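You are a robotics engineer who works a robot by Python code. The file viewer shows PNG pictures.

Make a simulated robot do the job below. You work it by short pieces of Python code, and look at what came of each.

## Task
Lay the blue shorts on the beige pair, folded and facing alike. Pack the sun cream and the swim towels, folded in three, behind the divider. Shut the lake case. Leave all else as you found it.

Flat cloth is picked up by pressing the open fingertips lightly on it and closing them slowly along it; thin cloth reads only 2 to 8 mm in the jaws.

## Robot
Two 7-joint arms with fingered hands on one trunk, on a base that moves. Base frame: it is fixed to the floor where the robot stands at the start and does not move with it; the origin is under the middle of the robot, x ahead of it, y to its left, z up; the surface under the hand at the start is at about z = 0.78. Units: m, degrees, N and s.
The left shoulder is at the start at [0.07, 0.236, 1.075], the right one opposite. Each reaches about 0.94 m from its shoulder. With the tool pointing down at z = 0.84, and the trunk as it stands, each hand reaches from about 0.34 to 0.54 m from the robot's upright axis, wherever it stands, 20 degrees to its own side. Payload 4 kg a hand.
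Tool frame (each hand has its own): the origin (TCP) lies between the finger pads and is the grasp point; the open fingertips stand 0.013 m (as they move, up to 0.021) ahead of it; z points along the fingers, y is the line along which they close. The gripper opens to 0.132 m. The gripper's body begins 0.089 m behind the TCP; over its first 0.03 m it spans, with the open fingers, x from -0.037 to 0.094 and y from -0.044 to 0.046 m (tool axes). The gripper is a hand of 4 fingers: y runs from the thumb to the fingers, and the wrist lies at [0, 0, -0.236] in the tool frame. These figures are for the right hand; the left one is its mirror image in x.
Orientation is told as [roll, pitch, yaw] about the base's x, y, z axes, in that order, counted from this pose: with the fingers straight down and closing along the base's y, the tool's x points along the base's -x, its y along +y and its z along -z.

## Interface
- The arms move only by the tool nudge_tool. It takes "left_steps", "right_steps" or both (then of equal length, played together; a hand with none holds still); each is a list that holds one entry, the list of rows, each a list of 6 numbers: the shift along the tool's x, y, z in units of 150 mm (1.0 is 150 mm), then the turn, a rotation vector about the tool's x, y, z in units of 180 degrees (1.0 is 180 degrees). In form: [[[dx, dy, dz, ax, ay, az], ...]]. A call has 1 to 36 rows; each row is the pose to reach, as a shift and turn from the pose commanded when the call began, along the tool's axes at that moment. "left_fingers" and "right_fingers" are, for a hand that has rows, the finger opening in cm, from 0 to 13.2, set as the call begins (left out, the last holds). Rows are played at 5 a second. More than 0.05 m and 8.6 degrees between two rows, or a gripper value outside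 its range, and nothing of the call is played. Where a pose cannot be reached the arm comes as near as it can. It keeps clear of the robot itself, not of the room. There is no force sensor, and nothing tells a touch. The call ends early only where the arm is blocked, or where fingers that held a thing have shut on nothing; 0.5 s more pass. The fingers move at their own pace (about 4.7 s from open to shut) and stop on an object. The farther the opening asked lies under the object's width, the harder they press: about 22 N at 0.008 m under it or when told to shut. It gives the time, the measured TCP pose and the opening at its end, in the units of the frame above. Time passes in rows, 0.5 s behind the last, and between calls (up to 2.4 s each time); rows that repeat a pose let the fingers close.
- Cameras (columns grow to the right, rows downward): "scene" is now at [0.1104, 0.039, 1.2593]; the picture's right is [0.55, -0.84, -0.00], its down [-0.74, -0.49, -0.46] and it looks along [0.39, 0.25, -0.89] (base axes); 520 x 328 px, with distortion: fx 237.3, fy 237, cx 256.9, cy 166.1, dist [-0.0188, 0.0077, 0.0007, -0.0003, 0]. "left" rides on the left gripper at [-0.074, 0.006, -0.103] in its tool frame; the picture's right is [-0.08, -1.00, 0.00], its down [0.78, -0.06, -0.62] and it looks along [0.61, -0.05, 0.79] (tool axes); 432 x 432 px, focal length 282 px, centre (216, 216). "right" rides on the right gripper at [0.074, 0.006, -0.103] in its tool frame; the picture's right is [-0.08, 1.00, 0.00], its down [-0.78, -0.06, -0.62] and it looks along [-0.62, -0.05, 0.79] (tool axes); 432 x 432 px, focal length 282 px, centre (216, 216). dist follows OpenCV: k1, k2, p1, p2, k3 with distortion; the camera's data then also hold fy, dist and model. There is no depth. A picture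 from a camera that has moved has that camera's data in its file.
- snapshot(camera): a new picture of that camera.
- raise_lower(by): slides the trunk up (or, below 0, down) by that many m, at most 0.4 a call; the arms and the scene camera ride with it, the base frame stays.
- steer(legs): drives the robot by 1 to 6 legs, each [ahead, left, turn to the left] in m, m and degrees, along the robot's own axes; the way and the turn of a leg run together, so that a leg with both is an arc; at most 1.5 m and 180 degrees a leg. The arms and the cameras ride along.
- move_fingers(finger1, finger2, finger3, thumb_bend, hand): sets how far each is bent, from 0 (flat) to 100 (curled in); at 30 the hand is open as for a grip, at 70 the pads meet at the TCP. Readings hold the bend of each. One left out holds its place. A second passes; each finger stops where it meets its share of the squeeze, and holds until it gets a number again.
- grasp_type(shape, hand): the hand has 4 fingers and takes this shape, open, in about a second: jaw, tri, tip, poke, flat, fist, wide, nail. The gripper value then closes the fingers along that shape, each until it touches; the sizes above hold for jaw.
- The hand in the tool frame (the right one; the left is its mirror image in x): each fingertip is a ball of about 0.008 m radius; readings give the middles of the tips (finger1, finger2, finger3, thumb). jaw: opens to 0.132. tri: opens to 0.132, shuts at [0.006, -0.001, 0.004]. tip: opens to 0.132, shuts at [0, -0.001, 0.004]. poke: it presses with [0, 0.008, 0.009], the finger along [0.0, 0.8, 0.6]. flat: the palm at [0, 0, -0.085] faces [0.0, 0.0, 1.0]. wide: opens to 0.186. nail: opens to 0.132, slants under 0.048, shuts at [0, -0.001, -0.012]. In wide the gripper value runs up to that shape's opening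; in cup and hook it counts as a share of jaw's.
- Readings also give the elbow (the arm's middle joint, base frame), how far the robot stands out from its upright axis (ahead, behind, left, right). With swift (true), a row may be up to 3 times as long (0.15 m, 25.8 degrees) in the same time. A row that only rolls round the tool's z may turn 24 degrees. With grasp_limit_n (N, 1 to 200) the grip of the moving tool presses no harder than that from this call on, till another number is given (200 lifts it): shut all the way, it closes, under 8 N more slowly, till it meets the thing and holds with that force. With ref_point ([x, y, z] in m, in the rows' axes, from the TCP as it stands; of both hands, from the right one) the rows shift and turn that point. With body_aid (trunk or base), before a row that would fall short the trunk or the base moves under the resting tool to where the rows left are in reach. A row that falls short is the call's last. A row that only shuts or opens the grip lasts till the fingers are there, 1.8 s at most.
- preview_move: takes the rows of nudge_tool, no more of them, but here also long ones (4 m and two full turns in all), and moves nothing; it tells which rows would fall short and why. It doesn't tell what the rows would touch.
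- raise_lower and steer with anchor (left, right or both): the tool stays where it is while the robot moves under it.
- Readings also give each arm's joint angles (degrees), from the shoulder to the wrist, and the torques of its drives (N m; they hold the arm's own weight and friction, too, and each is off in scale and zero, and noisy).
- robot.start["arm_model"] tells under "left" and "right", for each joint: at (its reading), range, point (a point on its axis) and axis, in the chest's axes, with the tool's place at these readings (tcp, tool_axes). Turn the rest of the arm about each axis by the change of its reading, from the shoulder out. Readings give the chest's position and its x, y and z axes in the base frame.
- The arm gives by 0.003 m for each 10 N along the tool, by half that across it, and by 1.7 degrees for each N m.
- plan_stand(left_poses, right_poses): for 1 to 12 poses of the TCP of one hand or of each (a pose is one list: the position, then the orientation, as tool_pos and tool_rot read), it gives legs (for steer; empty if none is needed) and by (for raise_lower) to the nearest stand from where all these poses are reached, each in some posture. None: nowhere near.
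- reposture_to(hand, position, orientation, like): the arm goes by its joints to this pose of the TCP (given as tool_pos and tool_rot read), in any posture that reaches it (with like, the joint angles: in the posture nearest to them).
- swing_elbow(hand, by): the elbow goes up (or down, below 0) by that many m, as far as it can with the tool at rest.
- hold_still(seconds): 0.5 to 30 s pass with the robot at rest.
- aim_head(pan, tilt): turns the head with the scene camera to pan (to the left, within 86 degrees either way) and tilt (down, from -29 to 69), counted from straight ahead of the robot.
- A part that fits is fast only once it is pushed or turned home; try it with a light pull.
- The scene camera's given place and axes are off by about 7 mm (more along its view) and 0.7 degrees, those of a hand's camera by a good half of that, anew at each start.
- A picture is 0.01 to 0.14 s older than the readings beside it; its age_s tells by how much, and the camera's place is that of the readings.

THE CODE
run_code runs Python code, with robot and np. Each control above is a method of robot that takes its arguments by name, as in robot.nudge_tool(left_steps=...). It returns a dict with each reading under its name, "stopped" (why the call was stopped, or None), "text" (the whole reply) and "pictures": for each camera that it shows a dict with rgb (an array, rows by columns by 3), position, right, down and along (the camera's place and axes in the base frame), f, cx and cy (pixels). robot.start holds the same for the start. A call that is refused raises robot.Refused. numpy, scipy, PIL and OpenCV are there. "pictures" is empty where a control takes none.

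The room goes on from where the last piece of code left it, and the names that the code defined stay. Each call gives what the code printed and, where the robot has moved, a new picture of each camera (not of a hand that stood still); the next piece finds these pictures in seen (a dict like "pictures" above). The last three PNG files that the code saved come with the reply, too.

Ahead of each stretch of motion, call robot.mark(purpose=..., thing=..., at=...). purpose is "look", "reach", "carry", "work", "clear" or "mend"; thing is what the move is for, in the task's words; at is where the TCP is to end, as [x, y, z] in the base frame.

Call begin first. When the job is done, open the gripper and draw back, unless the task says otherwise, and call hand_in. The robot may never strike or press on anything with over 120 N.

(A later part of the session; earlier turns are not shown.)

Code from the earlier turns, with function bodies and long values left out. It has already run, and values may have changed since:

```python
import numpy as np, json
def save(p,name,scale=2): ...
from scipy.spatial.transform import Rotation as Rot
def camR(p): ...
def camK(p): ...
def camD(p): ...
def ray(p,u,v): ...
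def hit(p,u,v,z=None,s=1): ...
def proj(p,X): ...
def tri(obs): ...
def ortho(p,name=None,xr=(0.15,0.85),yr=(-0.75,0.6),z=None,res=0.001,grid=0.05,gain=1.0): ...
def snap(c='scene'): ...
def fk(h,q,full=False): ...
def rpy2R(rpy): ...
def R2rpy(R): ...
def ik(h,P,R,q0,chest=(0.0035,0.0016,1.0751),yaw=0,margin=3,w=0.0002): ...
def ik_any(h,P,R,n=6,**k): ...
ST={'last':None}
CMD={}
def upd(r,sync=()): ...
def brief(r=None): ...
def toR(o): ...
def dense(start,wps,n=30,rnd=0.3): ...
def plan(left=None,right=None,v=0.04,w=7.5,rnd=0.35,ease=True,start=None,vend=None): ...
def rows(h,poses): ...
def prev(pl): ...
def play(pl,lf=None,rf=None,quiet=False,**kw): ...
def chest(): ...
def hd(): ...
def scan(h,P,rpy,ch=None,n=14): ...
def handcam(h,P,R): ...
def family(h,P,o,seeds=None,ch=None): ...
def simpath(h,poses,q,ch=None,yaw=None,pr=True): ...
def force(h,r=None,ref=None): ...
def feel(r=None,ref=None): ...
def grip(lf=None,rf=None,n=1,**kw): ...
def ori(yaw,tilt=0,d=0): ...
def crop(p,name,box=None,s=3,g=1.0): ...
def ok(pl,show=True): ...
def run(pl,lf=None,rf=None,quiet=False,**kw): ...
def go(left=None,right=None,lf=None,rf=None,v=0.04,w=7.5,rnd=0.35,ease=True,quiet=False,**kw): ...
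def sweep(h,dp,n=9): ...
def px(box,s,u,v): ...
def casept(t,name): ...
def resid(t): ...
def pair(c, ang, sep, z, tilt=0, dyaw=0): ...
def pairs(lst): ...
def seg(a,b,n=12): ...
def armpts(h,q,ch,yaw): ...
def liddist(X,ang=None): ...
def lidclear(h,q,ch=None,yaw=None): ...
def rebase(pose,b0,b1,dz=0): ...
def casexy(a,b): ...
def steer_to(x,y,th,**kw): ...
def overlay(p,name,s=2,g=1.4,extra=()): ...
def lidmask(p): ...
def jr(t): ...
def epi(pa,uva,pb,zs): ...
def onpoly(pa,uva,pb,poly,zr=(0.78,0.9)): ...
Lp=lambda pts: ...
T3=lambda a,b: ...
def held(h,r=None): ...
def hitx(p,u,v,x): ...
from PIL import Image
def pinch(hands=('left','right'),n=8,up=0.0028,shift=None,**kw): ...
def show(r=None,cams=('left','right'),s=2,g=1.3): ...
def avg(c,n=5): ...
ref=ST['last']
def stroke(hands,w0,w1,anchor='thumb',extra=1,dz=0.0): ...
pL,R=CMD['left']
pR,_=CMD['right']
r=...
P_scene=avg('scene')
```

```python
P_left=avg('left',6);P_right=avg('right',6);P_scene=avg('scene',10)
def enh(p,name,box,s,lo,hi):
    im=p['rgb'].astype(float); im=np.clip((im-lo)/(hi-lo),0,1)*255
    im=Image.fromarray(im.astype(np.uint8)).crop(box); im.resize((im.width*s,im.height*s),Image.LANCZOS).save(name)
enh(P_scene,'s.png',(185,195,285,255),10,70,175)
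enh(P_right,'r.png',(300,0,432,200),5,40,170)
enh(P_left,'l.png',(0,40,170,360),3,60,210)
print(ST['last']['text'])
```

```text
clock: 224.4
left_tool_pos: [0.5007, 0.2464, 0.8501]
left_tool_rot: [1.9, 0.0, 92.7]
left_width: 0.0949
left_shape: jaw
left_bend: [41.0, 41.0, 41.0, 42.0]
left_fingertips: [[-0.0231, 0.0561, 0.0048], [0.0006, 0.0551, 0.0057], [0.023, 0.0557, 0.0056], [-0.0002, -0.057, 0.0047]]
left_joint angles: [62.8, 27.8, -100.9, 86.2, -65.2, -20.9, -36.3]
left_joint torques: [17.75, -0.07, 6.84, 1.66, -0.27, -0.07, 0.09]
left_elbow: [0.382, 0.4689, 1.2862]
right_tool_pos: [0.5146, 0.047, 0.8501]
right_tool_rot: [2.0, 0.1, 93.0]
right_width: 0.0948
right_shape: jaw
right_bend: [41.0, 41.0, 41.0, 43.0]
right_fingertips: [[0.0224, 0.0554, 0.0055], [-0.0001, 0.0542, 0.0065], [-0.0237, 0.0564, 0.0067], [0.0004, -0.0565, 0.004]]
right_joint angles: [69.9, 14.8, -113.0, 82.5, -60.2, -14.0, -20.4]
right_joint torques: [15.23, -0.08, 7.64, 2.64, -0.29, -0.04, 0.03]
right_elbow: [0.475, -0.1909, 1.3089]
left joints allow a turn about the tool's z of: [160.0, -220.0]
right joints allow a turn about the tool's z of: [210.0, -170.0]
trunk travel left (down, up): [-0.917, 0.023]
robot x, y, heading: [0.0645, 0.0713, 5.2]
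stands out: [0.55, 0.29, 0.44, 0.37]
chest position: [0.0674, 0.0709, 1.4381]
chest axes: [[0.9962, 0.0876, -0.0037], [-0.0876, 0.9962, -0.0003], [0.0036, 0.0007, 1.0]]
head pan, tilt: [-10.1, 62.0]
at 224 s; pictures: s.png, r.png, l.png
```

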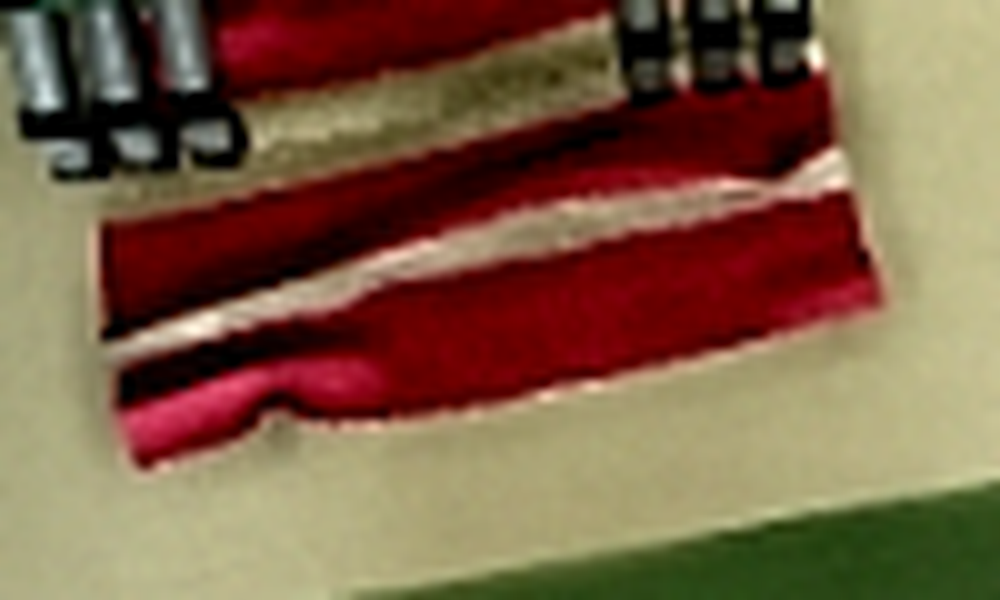

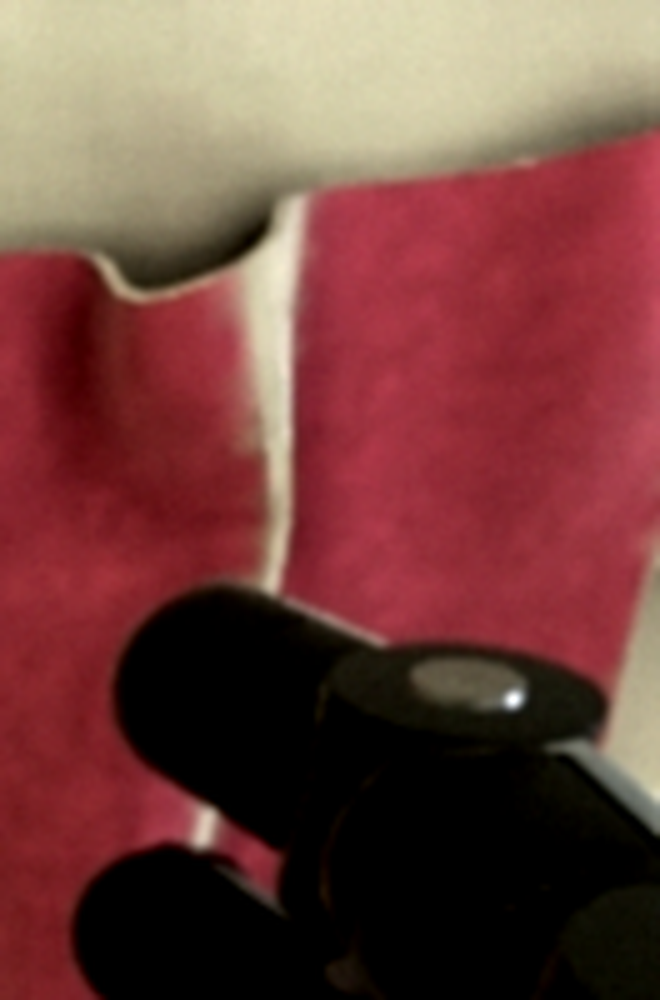

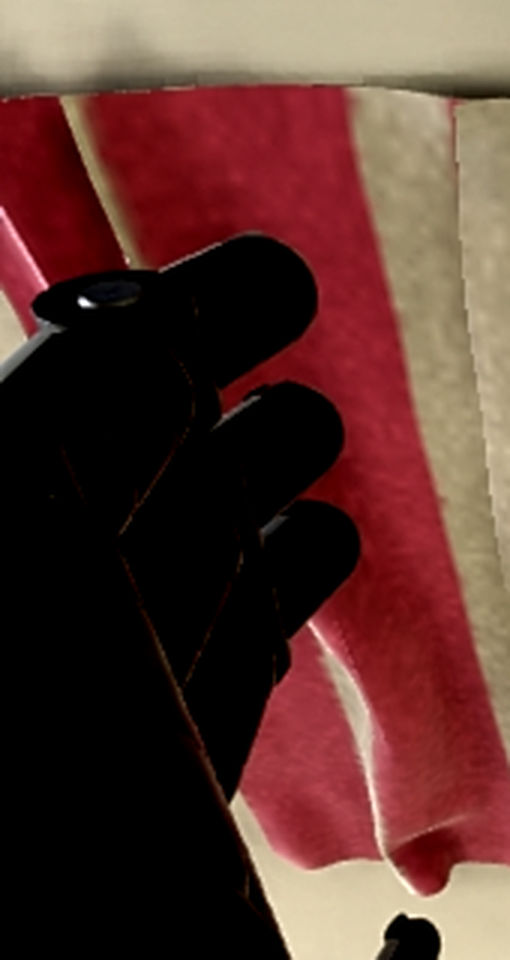

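```python
ortho(P_left,'l.png',xr=(0.33,0.65),yr=(-0.05,0.31),z=0.785,res=0.0004,gain=1.2);
ortho(P_right,'r.png',xr=(0.33,0.65),yr=(-0.05,0.31),z=0.785,res=0.0004,gain=1.3);
def cpose(h,a,b,z,tilt):
    yaw=93.2 if h=='left' else -86.8
    return np.r_[casexy(a,b),z],ori(yaw,tilt,3.2)
def sh(h,b):
    th=np.radians(b[2]); s=1 if h=='left' else -1
    return np.array([b[0]+0.07*np.cos(th)-s*0.236*np.sin(th),b[1]+0.07*np.sin(th)+s*0.236*np.cos(th)])
for b in [(0.097,-0.224,-32),(0.14,-0.25,-10),(0.16,-0.28,-15),(0.17,-0.3,-15),(0.17,-0.27,-20),(0.18,-0.32,-20)]:
    out=[]
    for h,bb in (('left',0.118),('right',0.312)):
        for a,z,t in ((0.375,1.06,15),(0.52,0.915,20),(0.38,0.82,5)):
            P,R=cpose(h,a,bb,z,t); w=P-R[:,2]*0.236
            out.append(round(float(np.linalg.norm(w-np.r_[sh(h,b),1.42])),3))
    print(b,sh('left',b).round(2),sh('right',b).round(2),out)
# reference: known stretched pose
print(np.linalg.norm(np.array([0.6809,0.0335,0.831+0.236])-np.r_[sh('right',(0.0646,0.0713,5.2)),1.438]))
```

```text
(0.097, -0.224, -32) [ 0.28 -0.06] [ 0.03 -0.46] [0.514, 0.643, 0.639, 0.61, 0.768, 0.735]
(0.14, -0.25, -10) [ 0.25 -0.03] [ 0.17 -0.49] [0.557, 0.683, 0.676, 0.474, 0.639, 0.617]
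(0.16, -0.28, -15) [ 0.29 -0.07] [ 0.17 -0.53] [0.503, 0.633, 0.629, 0.466, 0.634, 0.611]
(0.17, -0.3, -15) [ 0.3  -0.09] [ 0.18 -0.55] [0.482, 0.614, 0.612, 0.452, 0.622, 0.6]
(0.17, -0.27, -20) [ 0.32 -0.07] [ 0.16 -0.52] [0.486, 0.613, 0.613, 0.479, 0.646, 0.622]
(0.18, -0.32, -20) [ 0.33 -0.12] [ 0.17 -0.57] [0.441, 0.578, 0.578, 0.459, 0.629, 0.606]
0.6707545387961649
at 224 s; pictures: l.png, r.png
```

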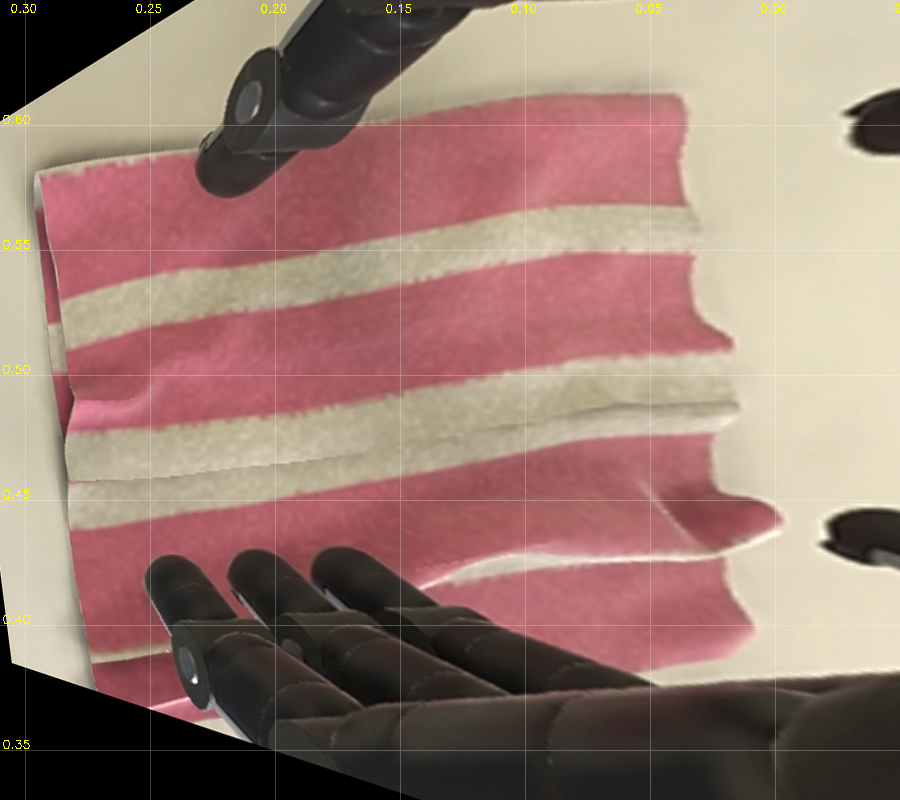

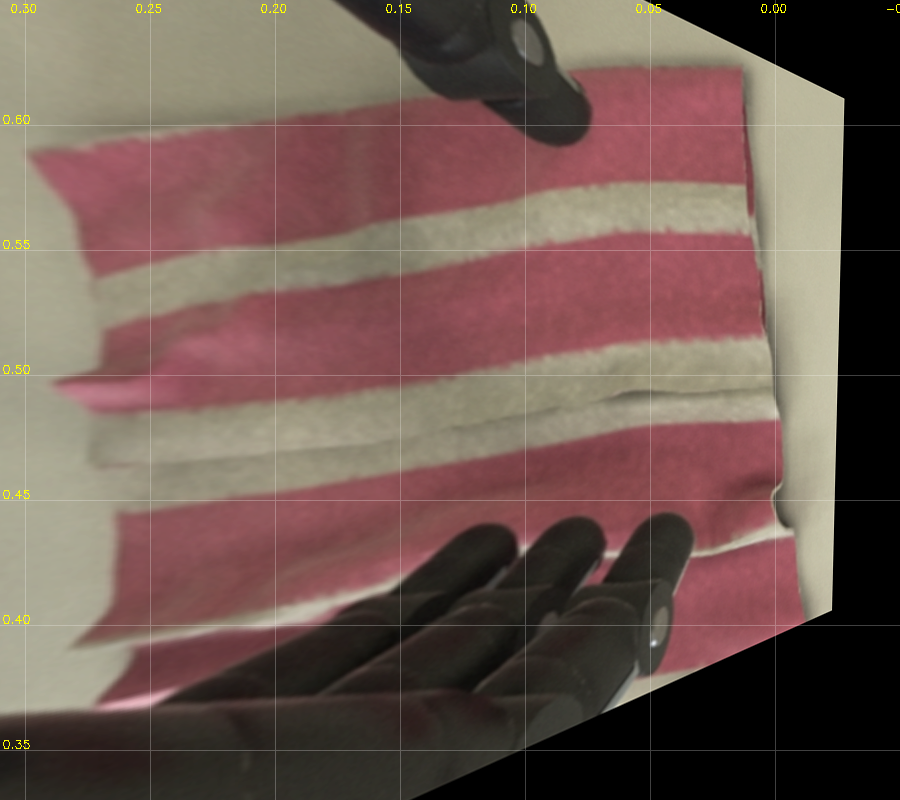

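```python
robot.mark(purpose='reach',thing='pink swim towel, third line',at=[0.473,0.14,0.795])
ang=99.6; n_=np.array([np.cos(np.radians(ang-90)),np.sin(np.radians(ang-90)),0])
TL=np.array([0.466,0.240,0]); TR=np.array([0.500,0.042,0])
pL=TL-n_*0.010+[0,0,0.7935]; pR=TR-n_*0.010+[0,0,0.7935]
RL=ori(ang,0.5,ang-90); RR=ori(ang-180,2.5,ang-90)
def rollrows(h,p1,deg,n):
    p0,R0=CMD[h]; s=np.linspace(0,1,n+1)[1:]; e=0.5*s+0.5*(3*s**2-2*s**3)
    return [(p0+(p1-p0)*a,R0@Rot.from_euler('z',deg*a,degrees=True).as_matrix()) for a in e]
a={'left':rollrows('left',pL+[0,0,0.035],-(ang-93),11),'right':rollrows('right',pR+[0,0,0.035],93-(ang-180),11)}
b=plan(left=[(pL+[0,0,0.012],RL),(pL,RL)],right=[(pR+[0,0,0.012],RR),(pR,RR)],v=0.016,start={h:a[h][-1] for h in a})
pl={h:a[h]+b[h] for h in a}; print(len(pl['left']))
ref=ST['last']
r=run(pl,2.0,2.0)
feel(r,ref); show()
```

```text
15
Traceback (most recent call last):
  File "code105", line 13, in <module>
    r=run(pl,2.0,2.0)
  File "code32", line 10, in run
    r=play(pl,lf,rf,quiet,**kw)
  File "code8", line 55, in play
    r=robot.nudge_tool(**a,**kw); upd(r)
Refused: row 2 steps farther than a row can; nothing moved
at 224 s; pictures: scene
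```

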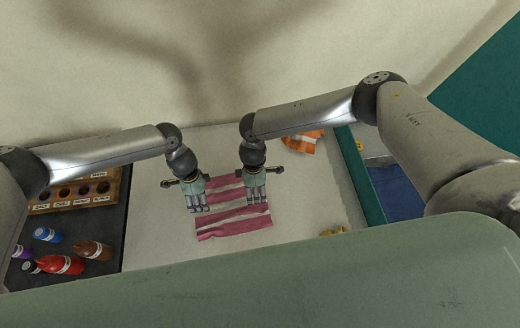

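```python
r=run(a,2.0,2.0,swift=True)
show()
ortho(P_right,'r2.png',xr=(0.38,0.62),yr=(-0.06,0.2),z=0.785,res=0.0003,gain=1.3);
```

```text
t 227.0 stopped None base [0.0646, 0.0713, 5.2] chest [0.067, 0.0707, 1.4372]
  left [0.4553, 0.2384, 0.8295] [1.8, -0.3, 99.7] w 0.0206 q [58.2, 29.3, -101.1, 91.3, -63.8, -26.6, -27.0] elb [0.365, 0.4769, 1.2651]
  right [0.4899, 0.0391, 0.8287] [-2.3, 0.1, -80.7] w 0.0209 q [45.9, 19.4, -79.6, 79.7, -75.8, -37.3, 137.5] elb [0.406, -0.2231, 1.207]
at 227 s; pictures: scene, right, left, l.png, r.png, r2.png
```

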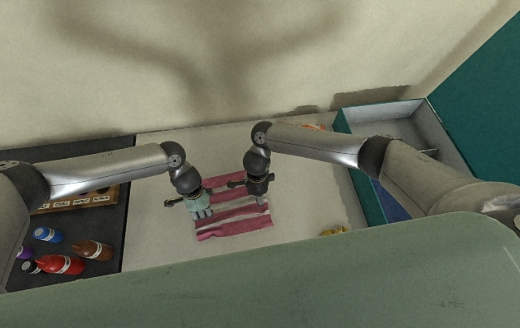

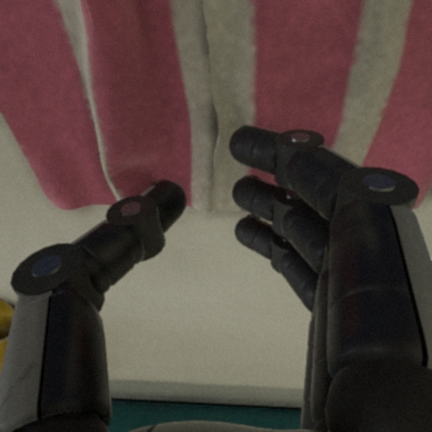

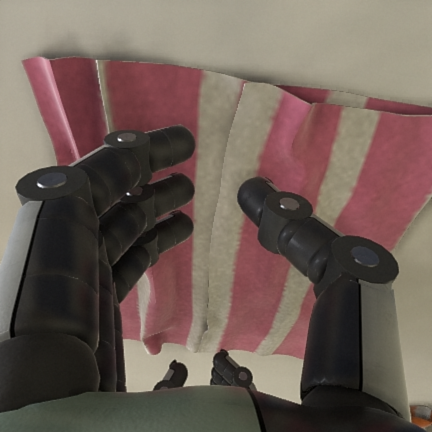

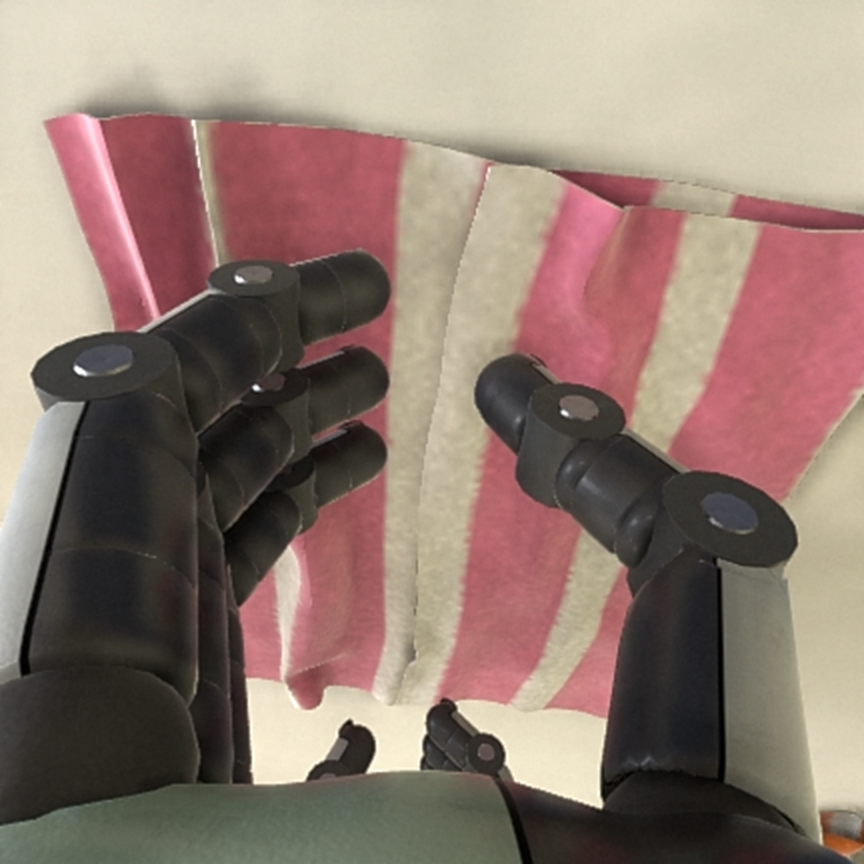

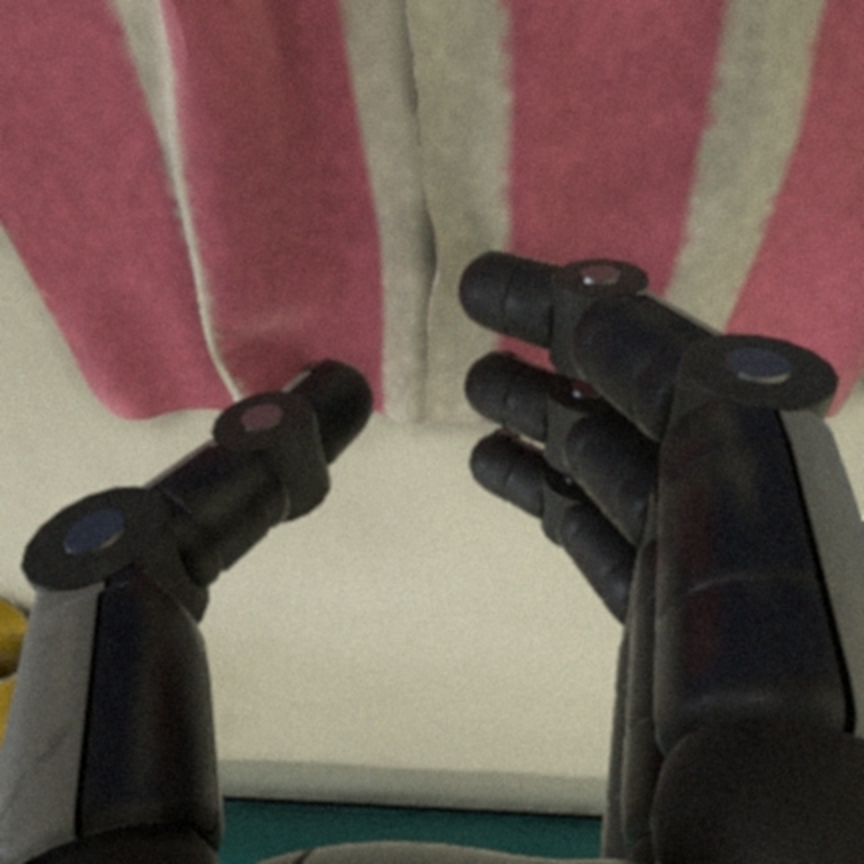

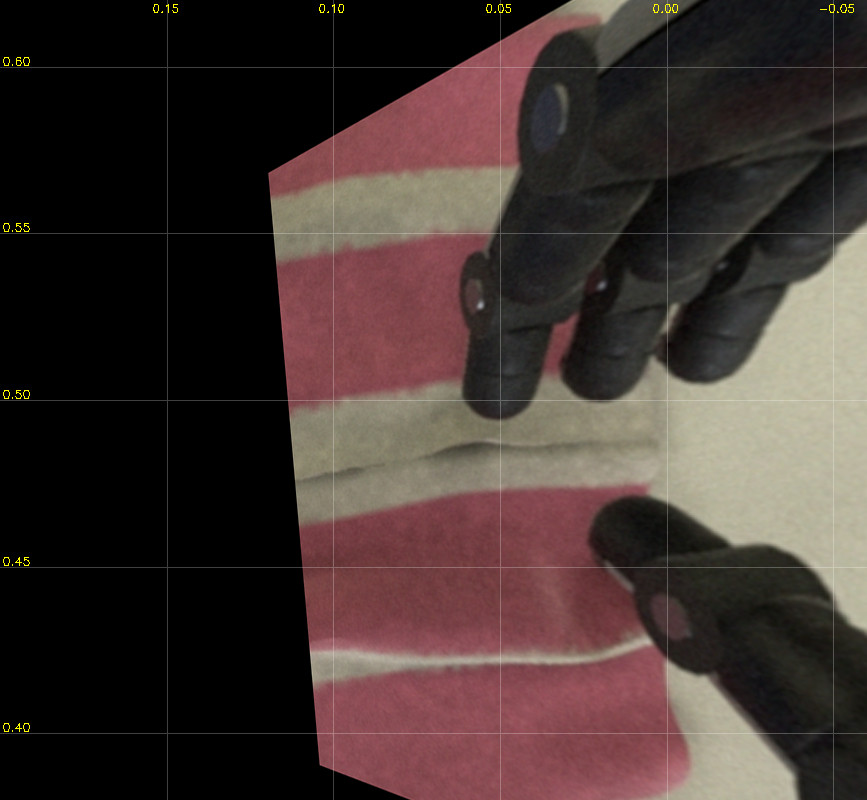

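```python
TR=np.array([0.497,0.042,0]); pR=TR-n_*0.010+[0,0,0.7935]
r=go(left=[(pL+[0,0,0.012],RL),(pL,RL)],right=[(pR+[0,0,0.012],RR),(pR,RR)],v=0.016,quiet=True)
feel(r,ref)
robot.mark(purpose='work',thing='pink swim towel, clear the third line',at=[0.50,0.145,0.795])
n=10; pl={h:[(CMD[h][0]+n_*0.0275*min(1,(i+1)/n)+np.array([0,0,dz*min(1,(i+1)/n)]),CMD[h][1]) for i in range(n+1)] for h,dz in (('left',0.0005),('right',0.001))}
r=run(pl,7.5,7.5,quiet=True)
feel(r,ref); show()
```

```text
left dev mm [-0.1  0.2  2.1] w 0.0209 bend [64.0, 64.0, 64.0, 63.0] tipz [0.0056, 0.0047, 0.0049, 0.0033] tq [14.34, 0.74, 5.43, 1.73, -0.11, -0.18, 0.09] F [ 1.7 -0.1  5.6]
  right dev mm [ 0.1 -1.2  1.3] w 0.021 bend [64.0, 64.0, 64.0, 64.0] tipz [0.0045, 0.0055, 0.0049, 0.004] tq [10.59, 0.58, 5.94, 5.57, 0.17, -0.08, 0.03] F [ 7.3  0.9 -2.6]
  left dev mm [-1.  -0.5  1.8] w 0.0486 bend [53.0, 54.0, 54.0, 57.0] tipz [0.0053, 0.0048, 0.0044, 0.0022] tq [15.85, 0.28, 6.02, 1.35, 0.22, -0.45, 0.12] F [-0.5  0.4  5.5]
  right dev mm [-0.6 -1.8  1. ] w 0.0535 bend [55.0, 55.0, 53.0, 53.0] tipz [0.0046, 0.0059, 0.0057, 0.0024] tq [12.71, 0.2, 6.69, 5.41, 0.11, -0.19, 0.19] F [ 5.3  0.6 -3.7]
at 231 s; pictures: scene, right, left, l.png, r.png
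```

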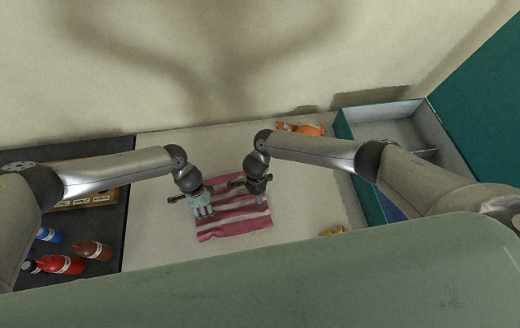

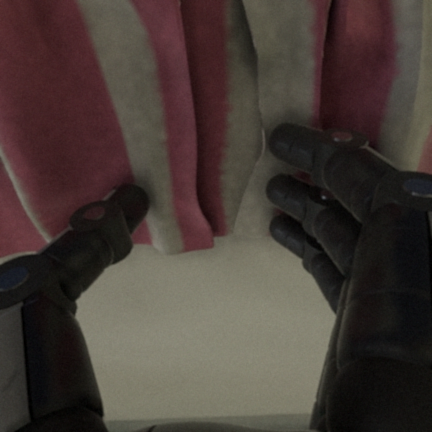

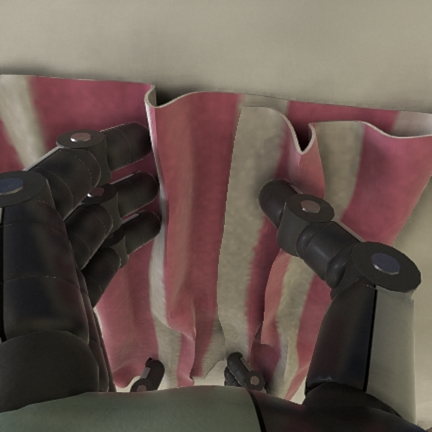

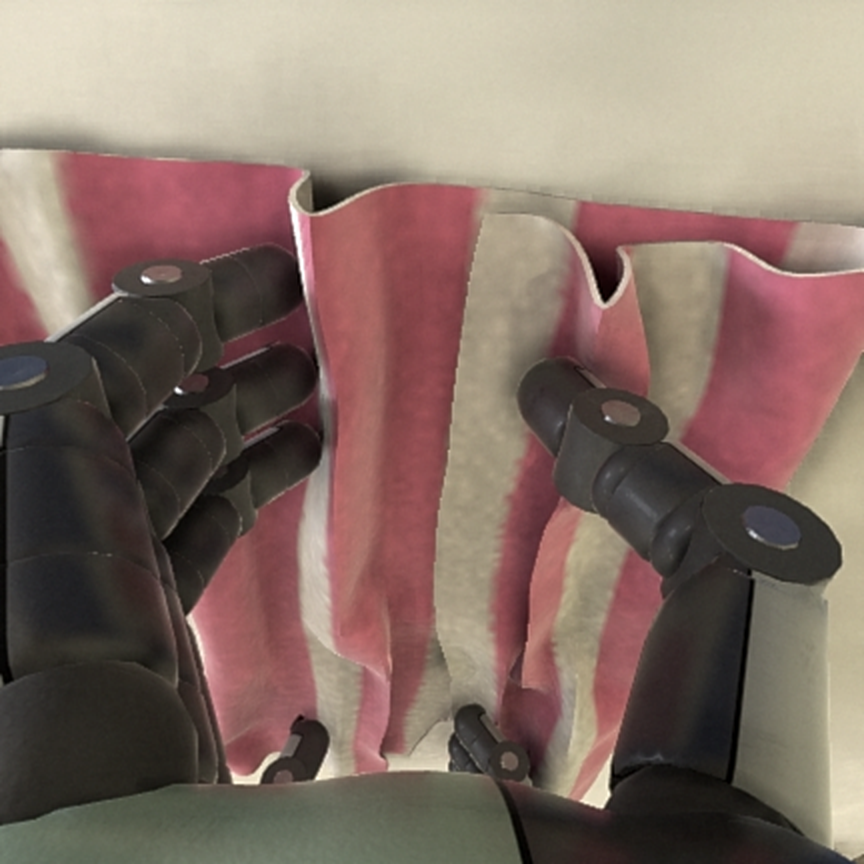

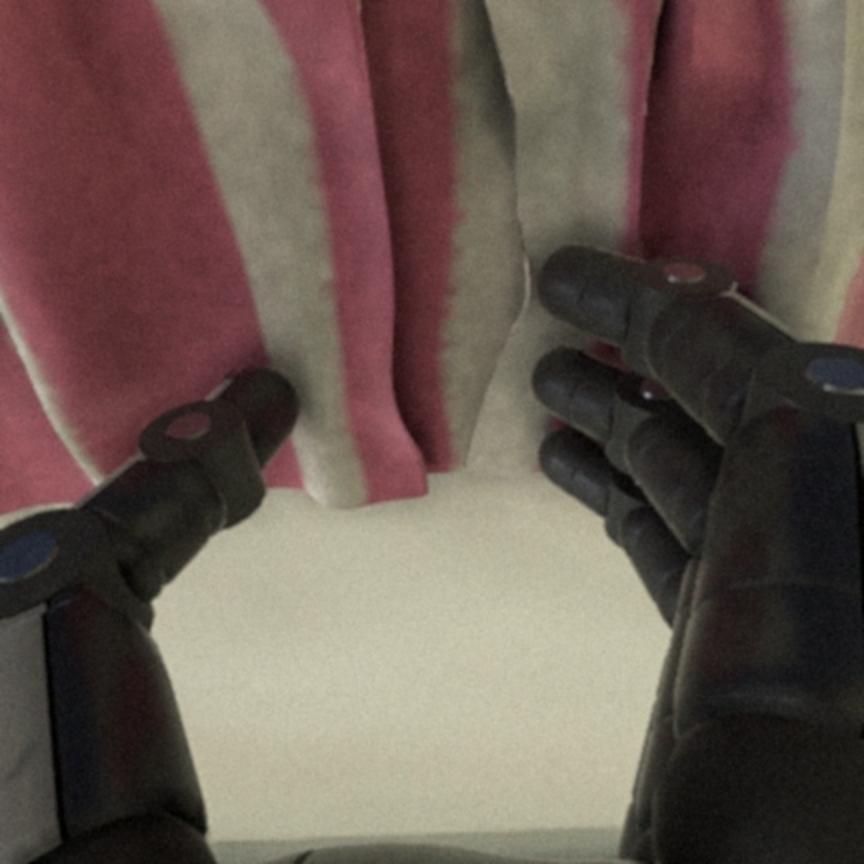

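```python
brief()
ortho(P_left,'l.png',xr=(0.40,0.60),yr=(0.08,0.32),z=0.785,res=0.00027,gain=1.2,grid=0.02);
ortho(P_right,'r.png',xr=(0.43,0.63),yr=(-0.06,0.18),z=0.785,res=0.00027,gain=1.5,grid=0.02);
def tips(h,r=None):
    r=r or ST['last']; R=rpy2R(r[h+'_tool_rot']); return np.array(r[h+'_tool_pos'])+np.array(r[h+'_fingertips'])@R.T
print(tips('left').round(4)); print(tips('right').round(4))
```

```text
t 230.7 stopped None base [0.0646, 0.0713, 5.2] chest [0.0661, 0.0704, 1.4372]
  left [0.4823, 0.2424, 0.7958] [-0.4, -0.1, 99.7] w 0.0486 q [57.1, 26.5, -103.3, 82.4, -57.0, -25.7, -33.5] elb [0.3669, 0.4611, 1.2549]
  right [0.5137, 0.0431, 0.7955] [2.2, 0.0, -80.6] w 0.0535 q [44.5, 18.2, -81.6, 73.9, -65.2, -39.7, 128.7] elb [0.3999, -0.216, 1.1978]
[[0.4428 0.2592 0.7903]
 [0.4484 0.2367 0.7908]
 [0.4525 0.2139 0.7911]
 [0.5116 0.2477 0.7938]]
[[0.542  0.0709 0.7921]
 [0.5465 0.0488 0.7909]
 [0.552  0.0267 0.7911]
 [0.477  0.0371 0.7917]]
at 231 s; pictures: l.png, r.png
```

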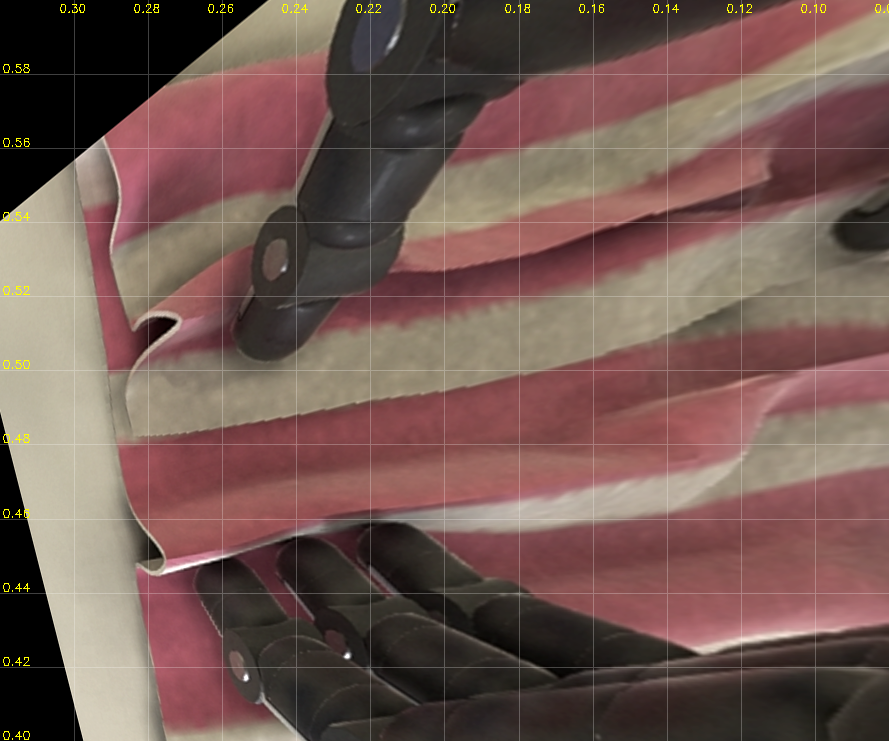

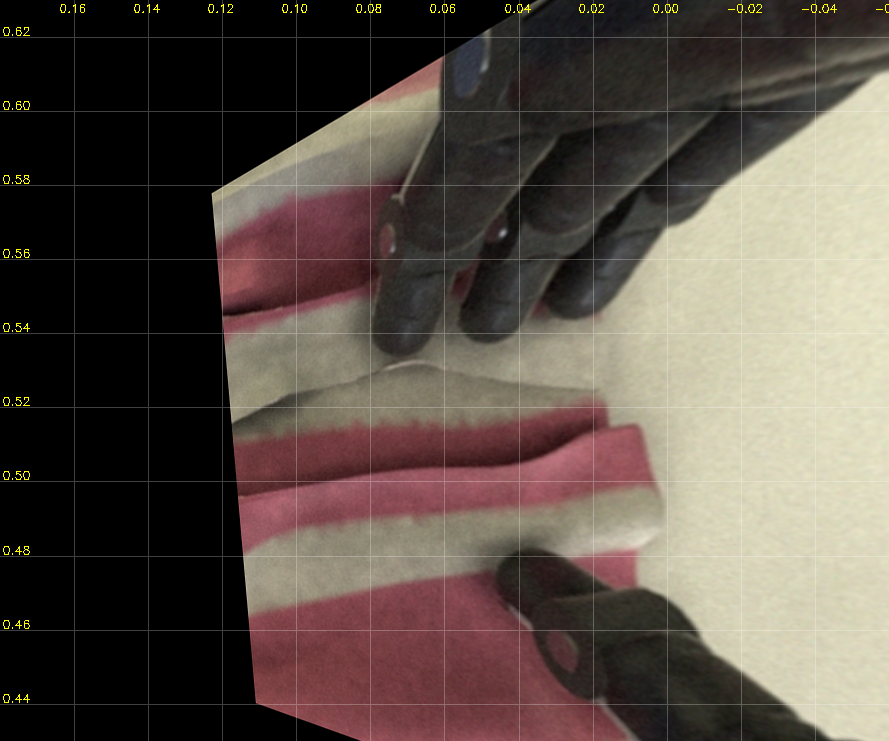

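```python
robot.mark(purpose='reach',thing='pink swim towel, ridge on the third line',at=[0.476,0.143,0.792])
RL=ori(ang,-1.5,ang-90); RR=ori(ang-180,1.5,ang-90)
pL=np.array([0.4615,0.239,0.7915]); pR=np.array([0.4905,0.047,0.791])
L0=CMD['left'][0]; R0=CMD['right'][0]
def seq(p0,p1,R,R0_):
    return [(p0+[0,0,0.014],R0_),(p0+[0,0,0.022]+0.2*(p1-p0),R),(p0+[0,0,0.024]+0.55*(p1-p0),R),(p0+[0,0,0.024]+0.9*(p1-p0),R),(p1+[0,0,0.022],R),(p1+[0,0,0.015],R),(p1+[0,0,0.006],R),(p1,R)]
r=run({'left':seq(L0,pL,RL,CMD['left'][1]),'right':seq(R0,pR,RR,CMD['right'][1])},2.0,3.6)
feel(r,ref); show()
```

```text
Traceback (most recent call last):
  File "code109", line 7, in <module>
    r=run({'left':seq(L0,pL,RL,CMD['left'][1]),'right':seq(R0,pR,RR,CMD['right'][1])},2.0,3.6)
  File "code32", line 10, in run
    r=play(pl,lf,rf,quiet,**kw)
  File "code8", line 59, in play
    ea=np.degrees(Rot.from_matrix(CMD[h][1].T@rpy2R(r[h+'_tool_rot'])).magnitude())
                  ~~~~~~~~~~~~~~~^^^^^^^^^^^^^^^^^^^^^^^^^^^^^^^^^^^^^
ValueError: Expected `matrix` to have shape (3, 3) or (N, 3, 3), got (3,)
at 232 s; pictures: scene, right, left
```

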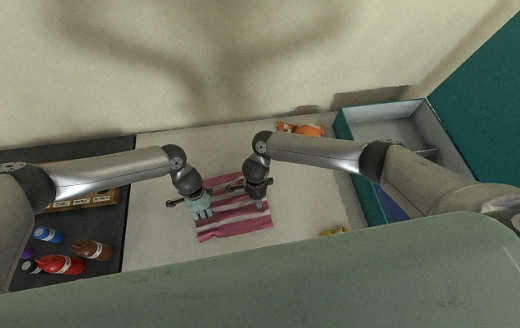

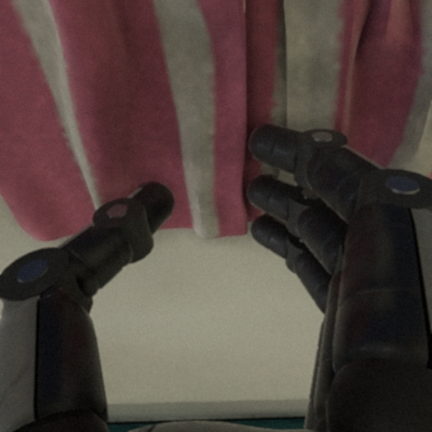

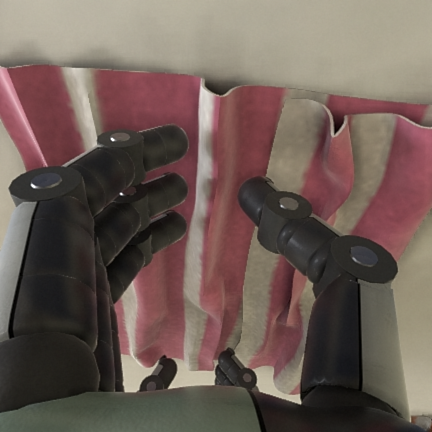

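```python
R0=np.array([[-1,0,0],[0,1,0],[0,0,-1.]])
CMD['left']=(pL,RL); CMD['right']=(pR,RR)
brief(); feel(None,ref)
print(Rot.from_matrix(RL.T@rpy2R(ST['last']['left_tool_rot'])).magnitude(),Rot.from_matrix(RR.T@rpy2R(ST['last']['right_tool_rot'])).magnitude())
import types
used=set()
for k,f in list(globals().items()):
    if isinstance(f,types.FunctionType) and f.__globals__ is globals():
        def names(c):
            s=set(c.co_names)
            for k in c.co_consts:
                if isinstance(k,types.CodeType): s|=names(k)
            return s
        used|={n for n in names(f.__code__) if n in globals() and not callable(globals()[n]) and not isinstance(globals()[n],types.ModuleType)}
print(used)
show()
```

```text
t 232.1 stopped stopped in row 6 (left hand): the held thing left the tool; the commanded pose is now the measured one base [0.0646, 0.0713, 5.2] chest [0.067, 0.0707, 1.4383]
  left [0.4609, 0.2393, 0.8131] [1.4, 0.0, 99.7] w 0.0223 q [57.4, 28.3, -102.3, 87.8, -60.6, -26.1, -29.7] elb [0.3649, 0.4712, 1.2599]
  right [0.4907, 0.0452, 0.8131] [1.7, 0.1, -80.7] w 0.0347 q [44.3, 19.7, -81.5, 80.5, -69.5, -41.2, 135.1] elb [0.3982, -0.225, 1.1999]
  left dev mm [-0.6  0.3 21.6] w 0.0223 bend [62.0, 62.0, 62.0, 64.0] tipz [0.0053, 0.0044, 0.0048, 0.0053] tq [15.72, 0.07, 6.26, 2.17, -0.03, -0.03, 0.06] F [1.4 0.5 2.5]
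  right dev mm [ 0.2 -1.8 22.1] w 0.0347 bend [59.0, 60.0, 59.0, 60.0] tipz [0.0051, 0.0052, 0.0051, 0.0035] tq [12.53, -0.47, 6.83, 6.78, 0.12, -0.08, -0.02] F [ 7.7  0.6 -7.7]
0.0024682681423358896 0.0065328631044720645
{'LIM', 'robot', 'OB', 'ST', 'ZT', 'CT', 'T', 'PR21', 'EDG', 'dirs', 'views', 'AM', 'x', 'PR20', 'H', 'CMD', 'R0', 'rng'}
at 232 s; pictures: l.png, r.png
```

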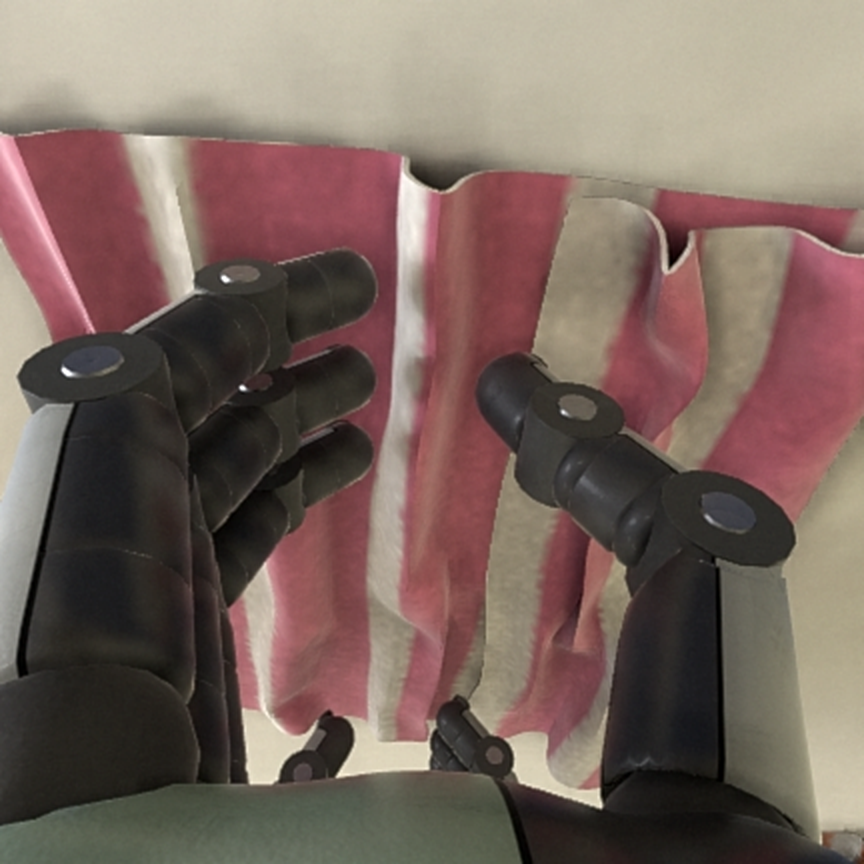

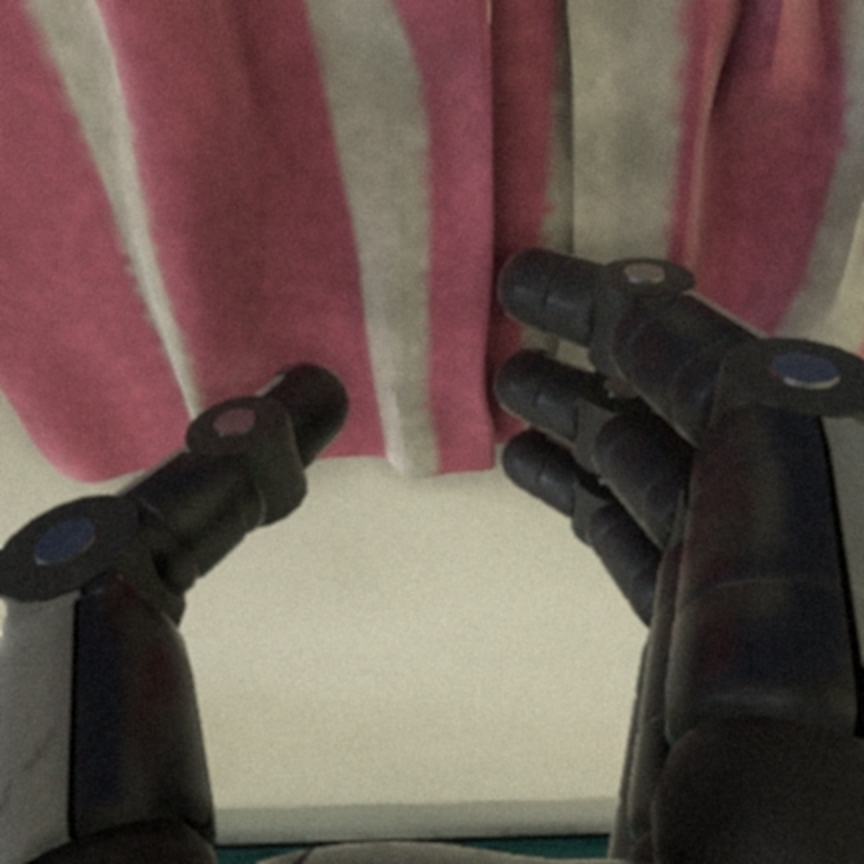

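```python
upd(ST['last'],('left','right'))
ref=ST['last']
r=go(left=[(pL,RL)],right=[(pR+[0,-0.001,0],RR)],v=0.014,quiet=True)
feel(r,ref)
r=pinch(n=7,up=0.0025)
show()
```

```text
left dev mm [ 1.  -0.4  3.5] w 0.0215 bend [64.0, 64.0, 64.0, 63.0] tipz [0.0052, 0.0048, 0.0054, 0.0031] tq [12.38, 0.22, 3.93, 1.62, -0.13, 0.12, 0.15] F [1.2 0.2 7.7]
  right dev mm [-0.5 -0.1  3.4] w 0.0365 bend [59.0, 59.0, 59.0, 59.0] tipz [0.0051, 0.0041, 0.0051, 0.0024] tq [11.74, 0.83, 5.08, 4.05, 0.24, -0.18, 0.14] F [-3.2  0.1  9.5]
left {'dy': np.float64(0.0178), 'dz': np.float64(0.0027), 'dist': np.float64(0.018)} 0.0 [74.0, 70.0, 74.0, 69.0]
right {'dy': np.float64(0.017), 'dz': np.float64(0.0013), 'dist': np.float64(0.017)} 0.0 [74.0, 70.0, 75.0, 69.0]
at 237 s; pictures: scene, right, left, l.png, r.png
```

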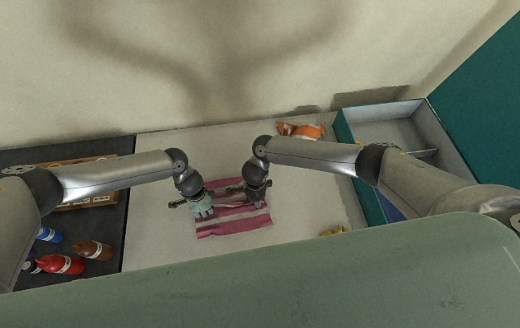

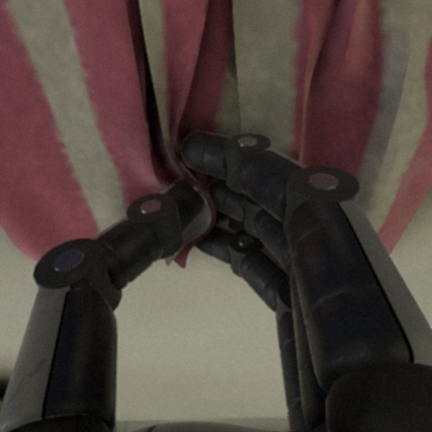

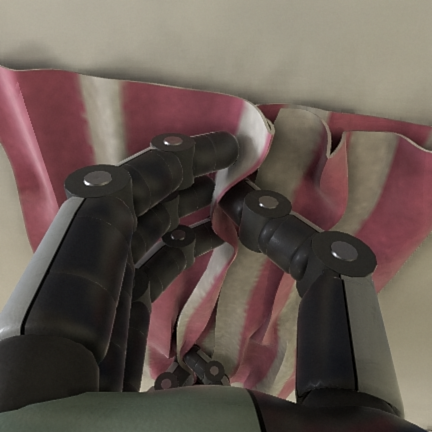

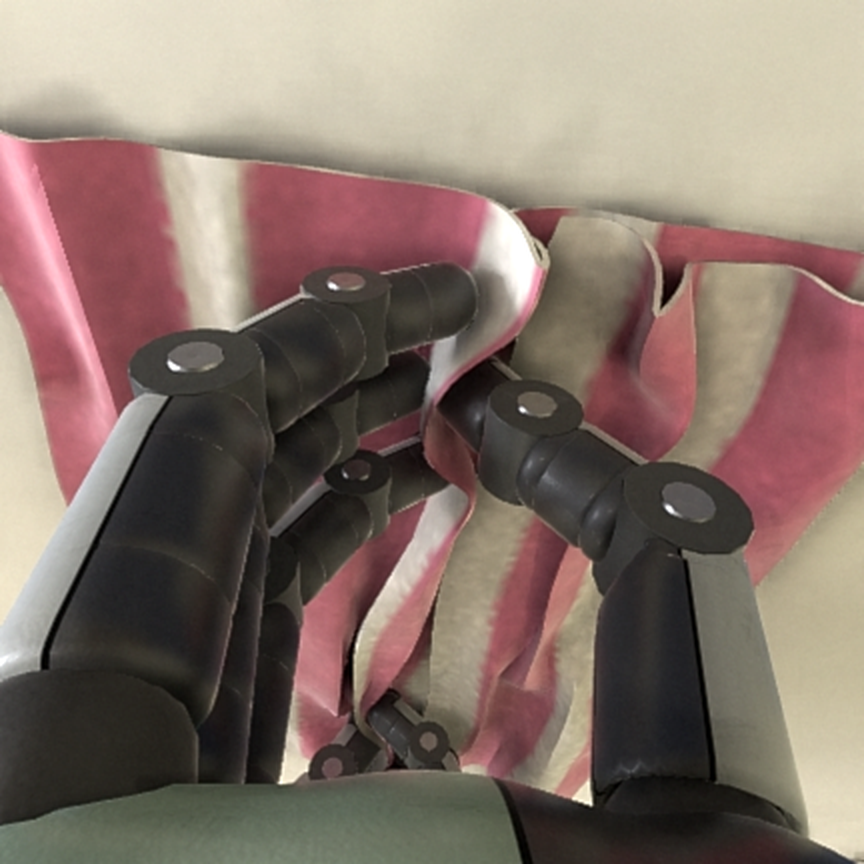

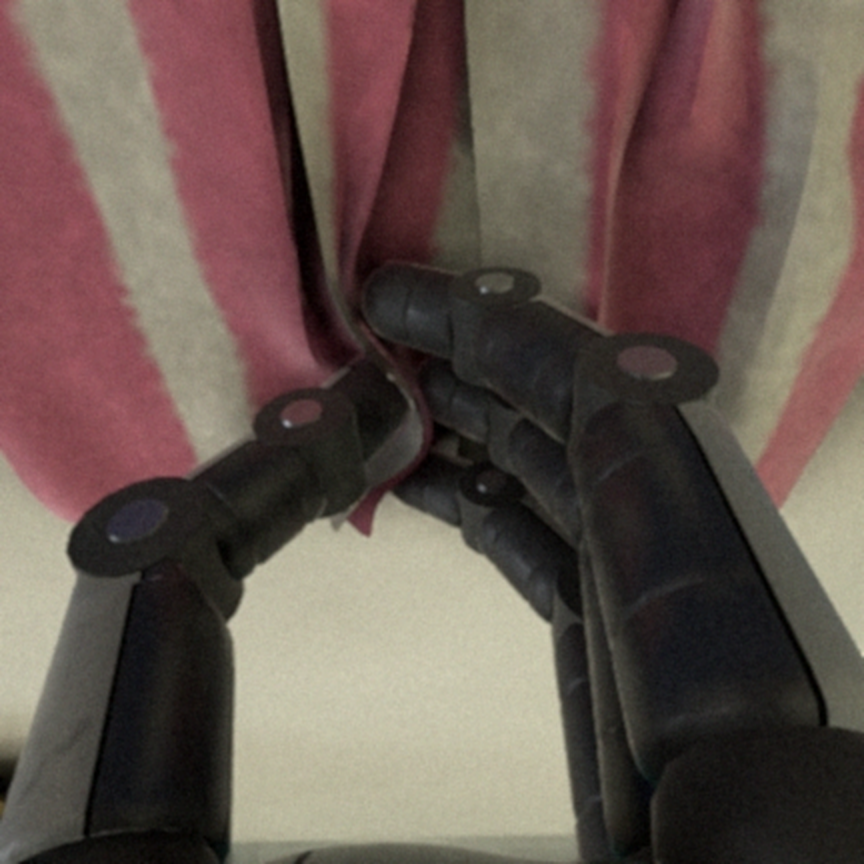

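```python
def pair2(c,ang,sep,z,tilt=0):
    u=np.array([np.cos(np.radians(ang)),np.sin(np.radians(ang)),0]); c=np.array([c[0],c[1],z])
    return (c+u*sep/2,ori(ang,tilt,ang-90)),(c-u*sep/2,ori(ang-180,tilt,ang-90))
def pairs2(lst):
    a=[pair2(*x) for x in lst]; return dict(left=[x[0] for x in a],right=[x[1] for x in a])
sep=float(np.linalg.norm(CMD['left'][0][:2]-CMD['right'][0][:2])); print(sep)
W_=pairs2([((0.482,0.143),99,sep,0.86,0),((0.52,0.12),103,sep,1.0,12),((0.58,0.03),113,sep,1.15,28),((0.612,-0.018),118.4,sep,1.2,35)])
pl=plan(**W_,v=0.04); print(len(pl['left']),ok(pl))
for h in ('left','right'):
    o=simpath(h,pl[h],np.array(ST['last'][h+'_joint angles']))
    q=o[-1][0]; print(h,'lid clear at stand',lidclear(h,q,ch=[0.153,-0.24,1.438],yaw=-20))
    if h=='right': qR=q
    else: qL=q
STAND=(0.15,-0.24,-20)
def cpair(a,z,tilt,b=0.218,sp=None): return (tuple(casexy(a,b)),93.2,sp or sep,z,tilt)
W2=pairs2([cpair(0.33,1.2,35),cpair(0.37,1.06,25),cpair(0.515,0.915,25),cpair(0.38,0.82,8)])
pl2=plan(left=W2['left'][1:],right=W2['right'][1:],start={h:W2[h][0] for h in W2},rnd=0.1)
for h,q in (('left',qL),('right',qR)):
    o=simpath(h,pl2[h],q,ch=[0.153,-0.24,1.438],yaw=-20)
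    print(h,[min(lidclear(h,x[0],ch=[0.153,-0.24,1.438],yaw=-20)) for x in o], max(x[1] for x in o))
```

```text
0.19516659550240661
14 True
    left 0 [  57.   28. -102.   87.  -60.  -26.  -31.] 0.0 0.0
    left 3 [ 66.  31. -98. 104. -73. -30. -14.] 0.0 0.0
    left 6 [  82.   24. -102.  115.  -82.  -27.   11.] 0.0 0.0
    left 9 [ 102.    7. -109.  116.  -82.  -16.   34.] 0.0 0.0
    left 13 [ 120.  -13. -112.  103.  -82.   -2.   46.] 0.0 0.0
left lid clear at stand [0.548, 0.321, 0.293, 0.266, 0.366]
    right 0 [ 44.  19. -81.  79. -70. -40. 135.] 0.0 0.0
    right 3 [ 57.  24. -84.  96. -82. -35. 151.] 0.0 0.0
    right 6 [ 72.  32. -89. 112. -82. -30. 157.] 0.0 0.0
    right 9 [ 78.  46. -82. 121. -80. -27. 145.] 0.0 0.0
    right 13 [ 81.  62. -75. 121. -69. -18. 120.] 0.0 0.0
right lid clear at stand [0.118, 0.119, 0.129, 0.073, 0.175]
    left 0 [ 117.  -13. -114.  102.  -80.   -3.   45.] 0.0 0.0
    left 3 [ 105.  -10. -123.   92.  -68.   -8.   35.] 0.0 0.0
    left 6 [  94.  -10. -133.   74.  -57.   -8.   21.] 0.0 0.0
    left 9 [  81.  -13. -140.   51.  -48.   -1.    9.] 0.0 0.0
    left 13 [  73.  -15. -139.   49.  -46.    5.    9.] 0.0 0.0
left [0.262, 0.256, 0.25, 0.244, 0.239, 0.234, 0.229, 0.224, 0.219, 0.215, 0.211, 0.208, 0.205, 0.205] 7.01058088218344e-05
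    right 0 [ 80.  61. -76. 118. -68. -20. 118.] 0.0 0.0
    right 3 [ 73.  50. -82. 101. -63. -22. 110.] 0.0 0.0
    right 6 [ 69.  35. -87.  75. -51. -19.  97.] 0.0 0.0
    right 9 [ 66.  19. -91.  45. -45. -10.  88.] 0.0 0.0
    right 13 [ 60.  21. -94.  47. -52. -10.  90.] 0.0 0.0
right [0.069, 0.064, 0.058, 0.049, 0.035, 0.024, 0.02, 0.027, 0.027, 0.023, 0.019, 0.015, 0.012, 0.01] 0.0001032527846451213
at 237 s; pictures: scene
```

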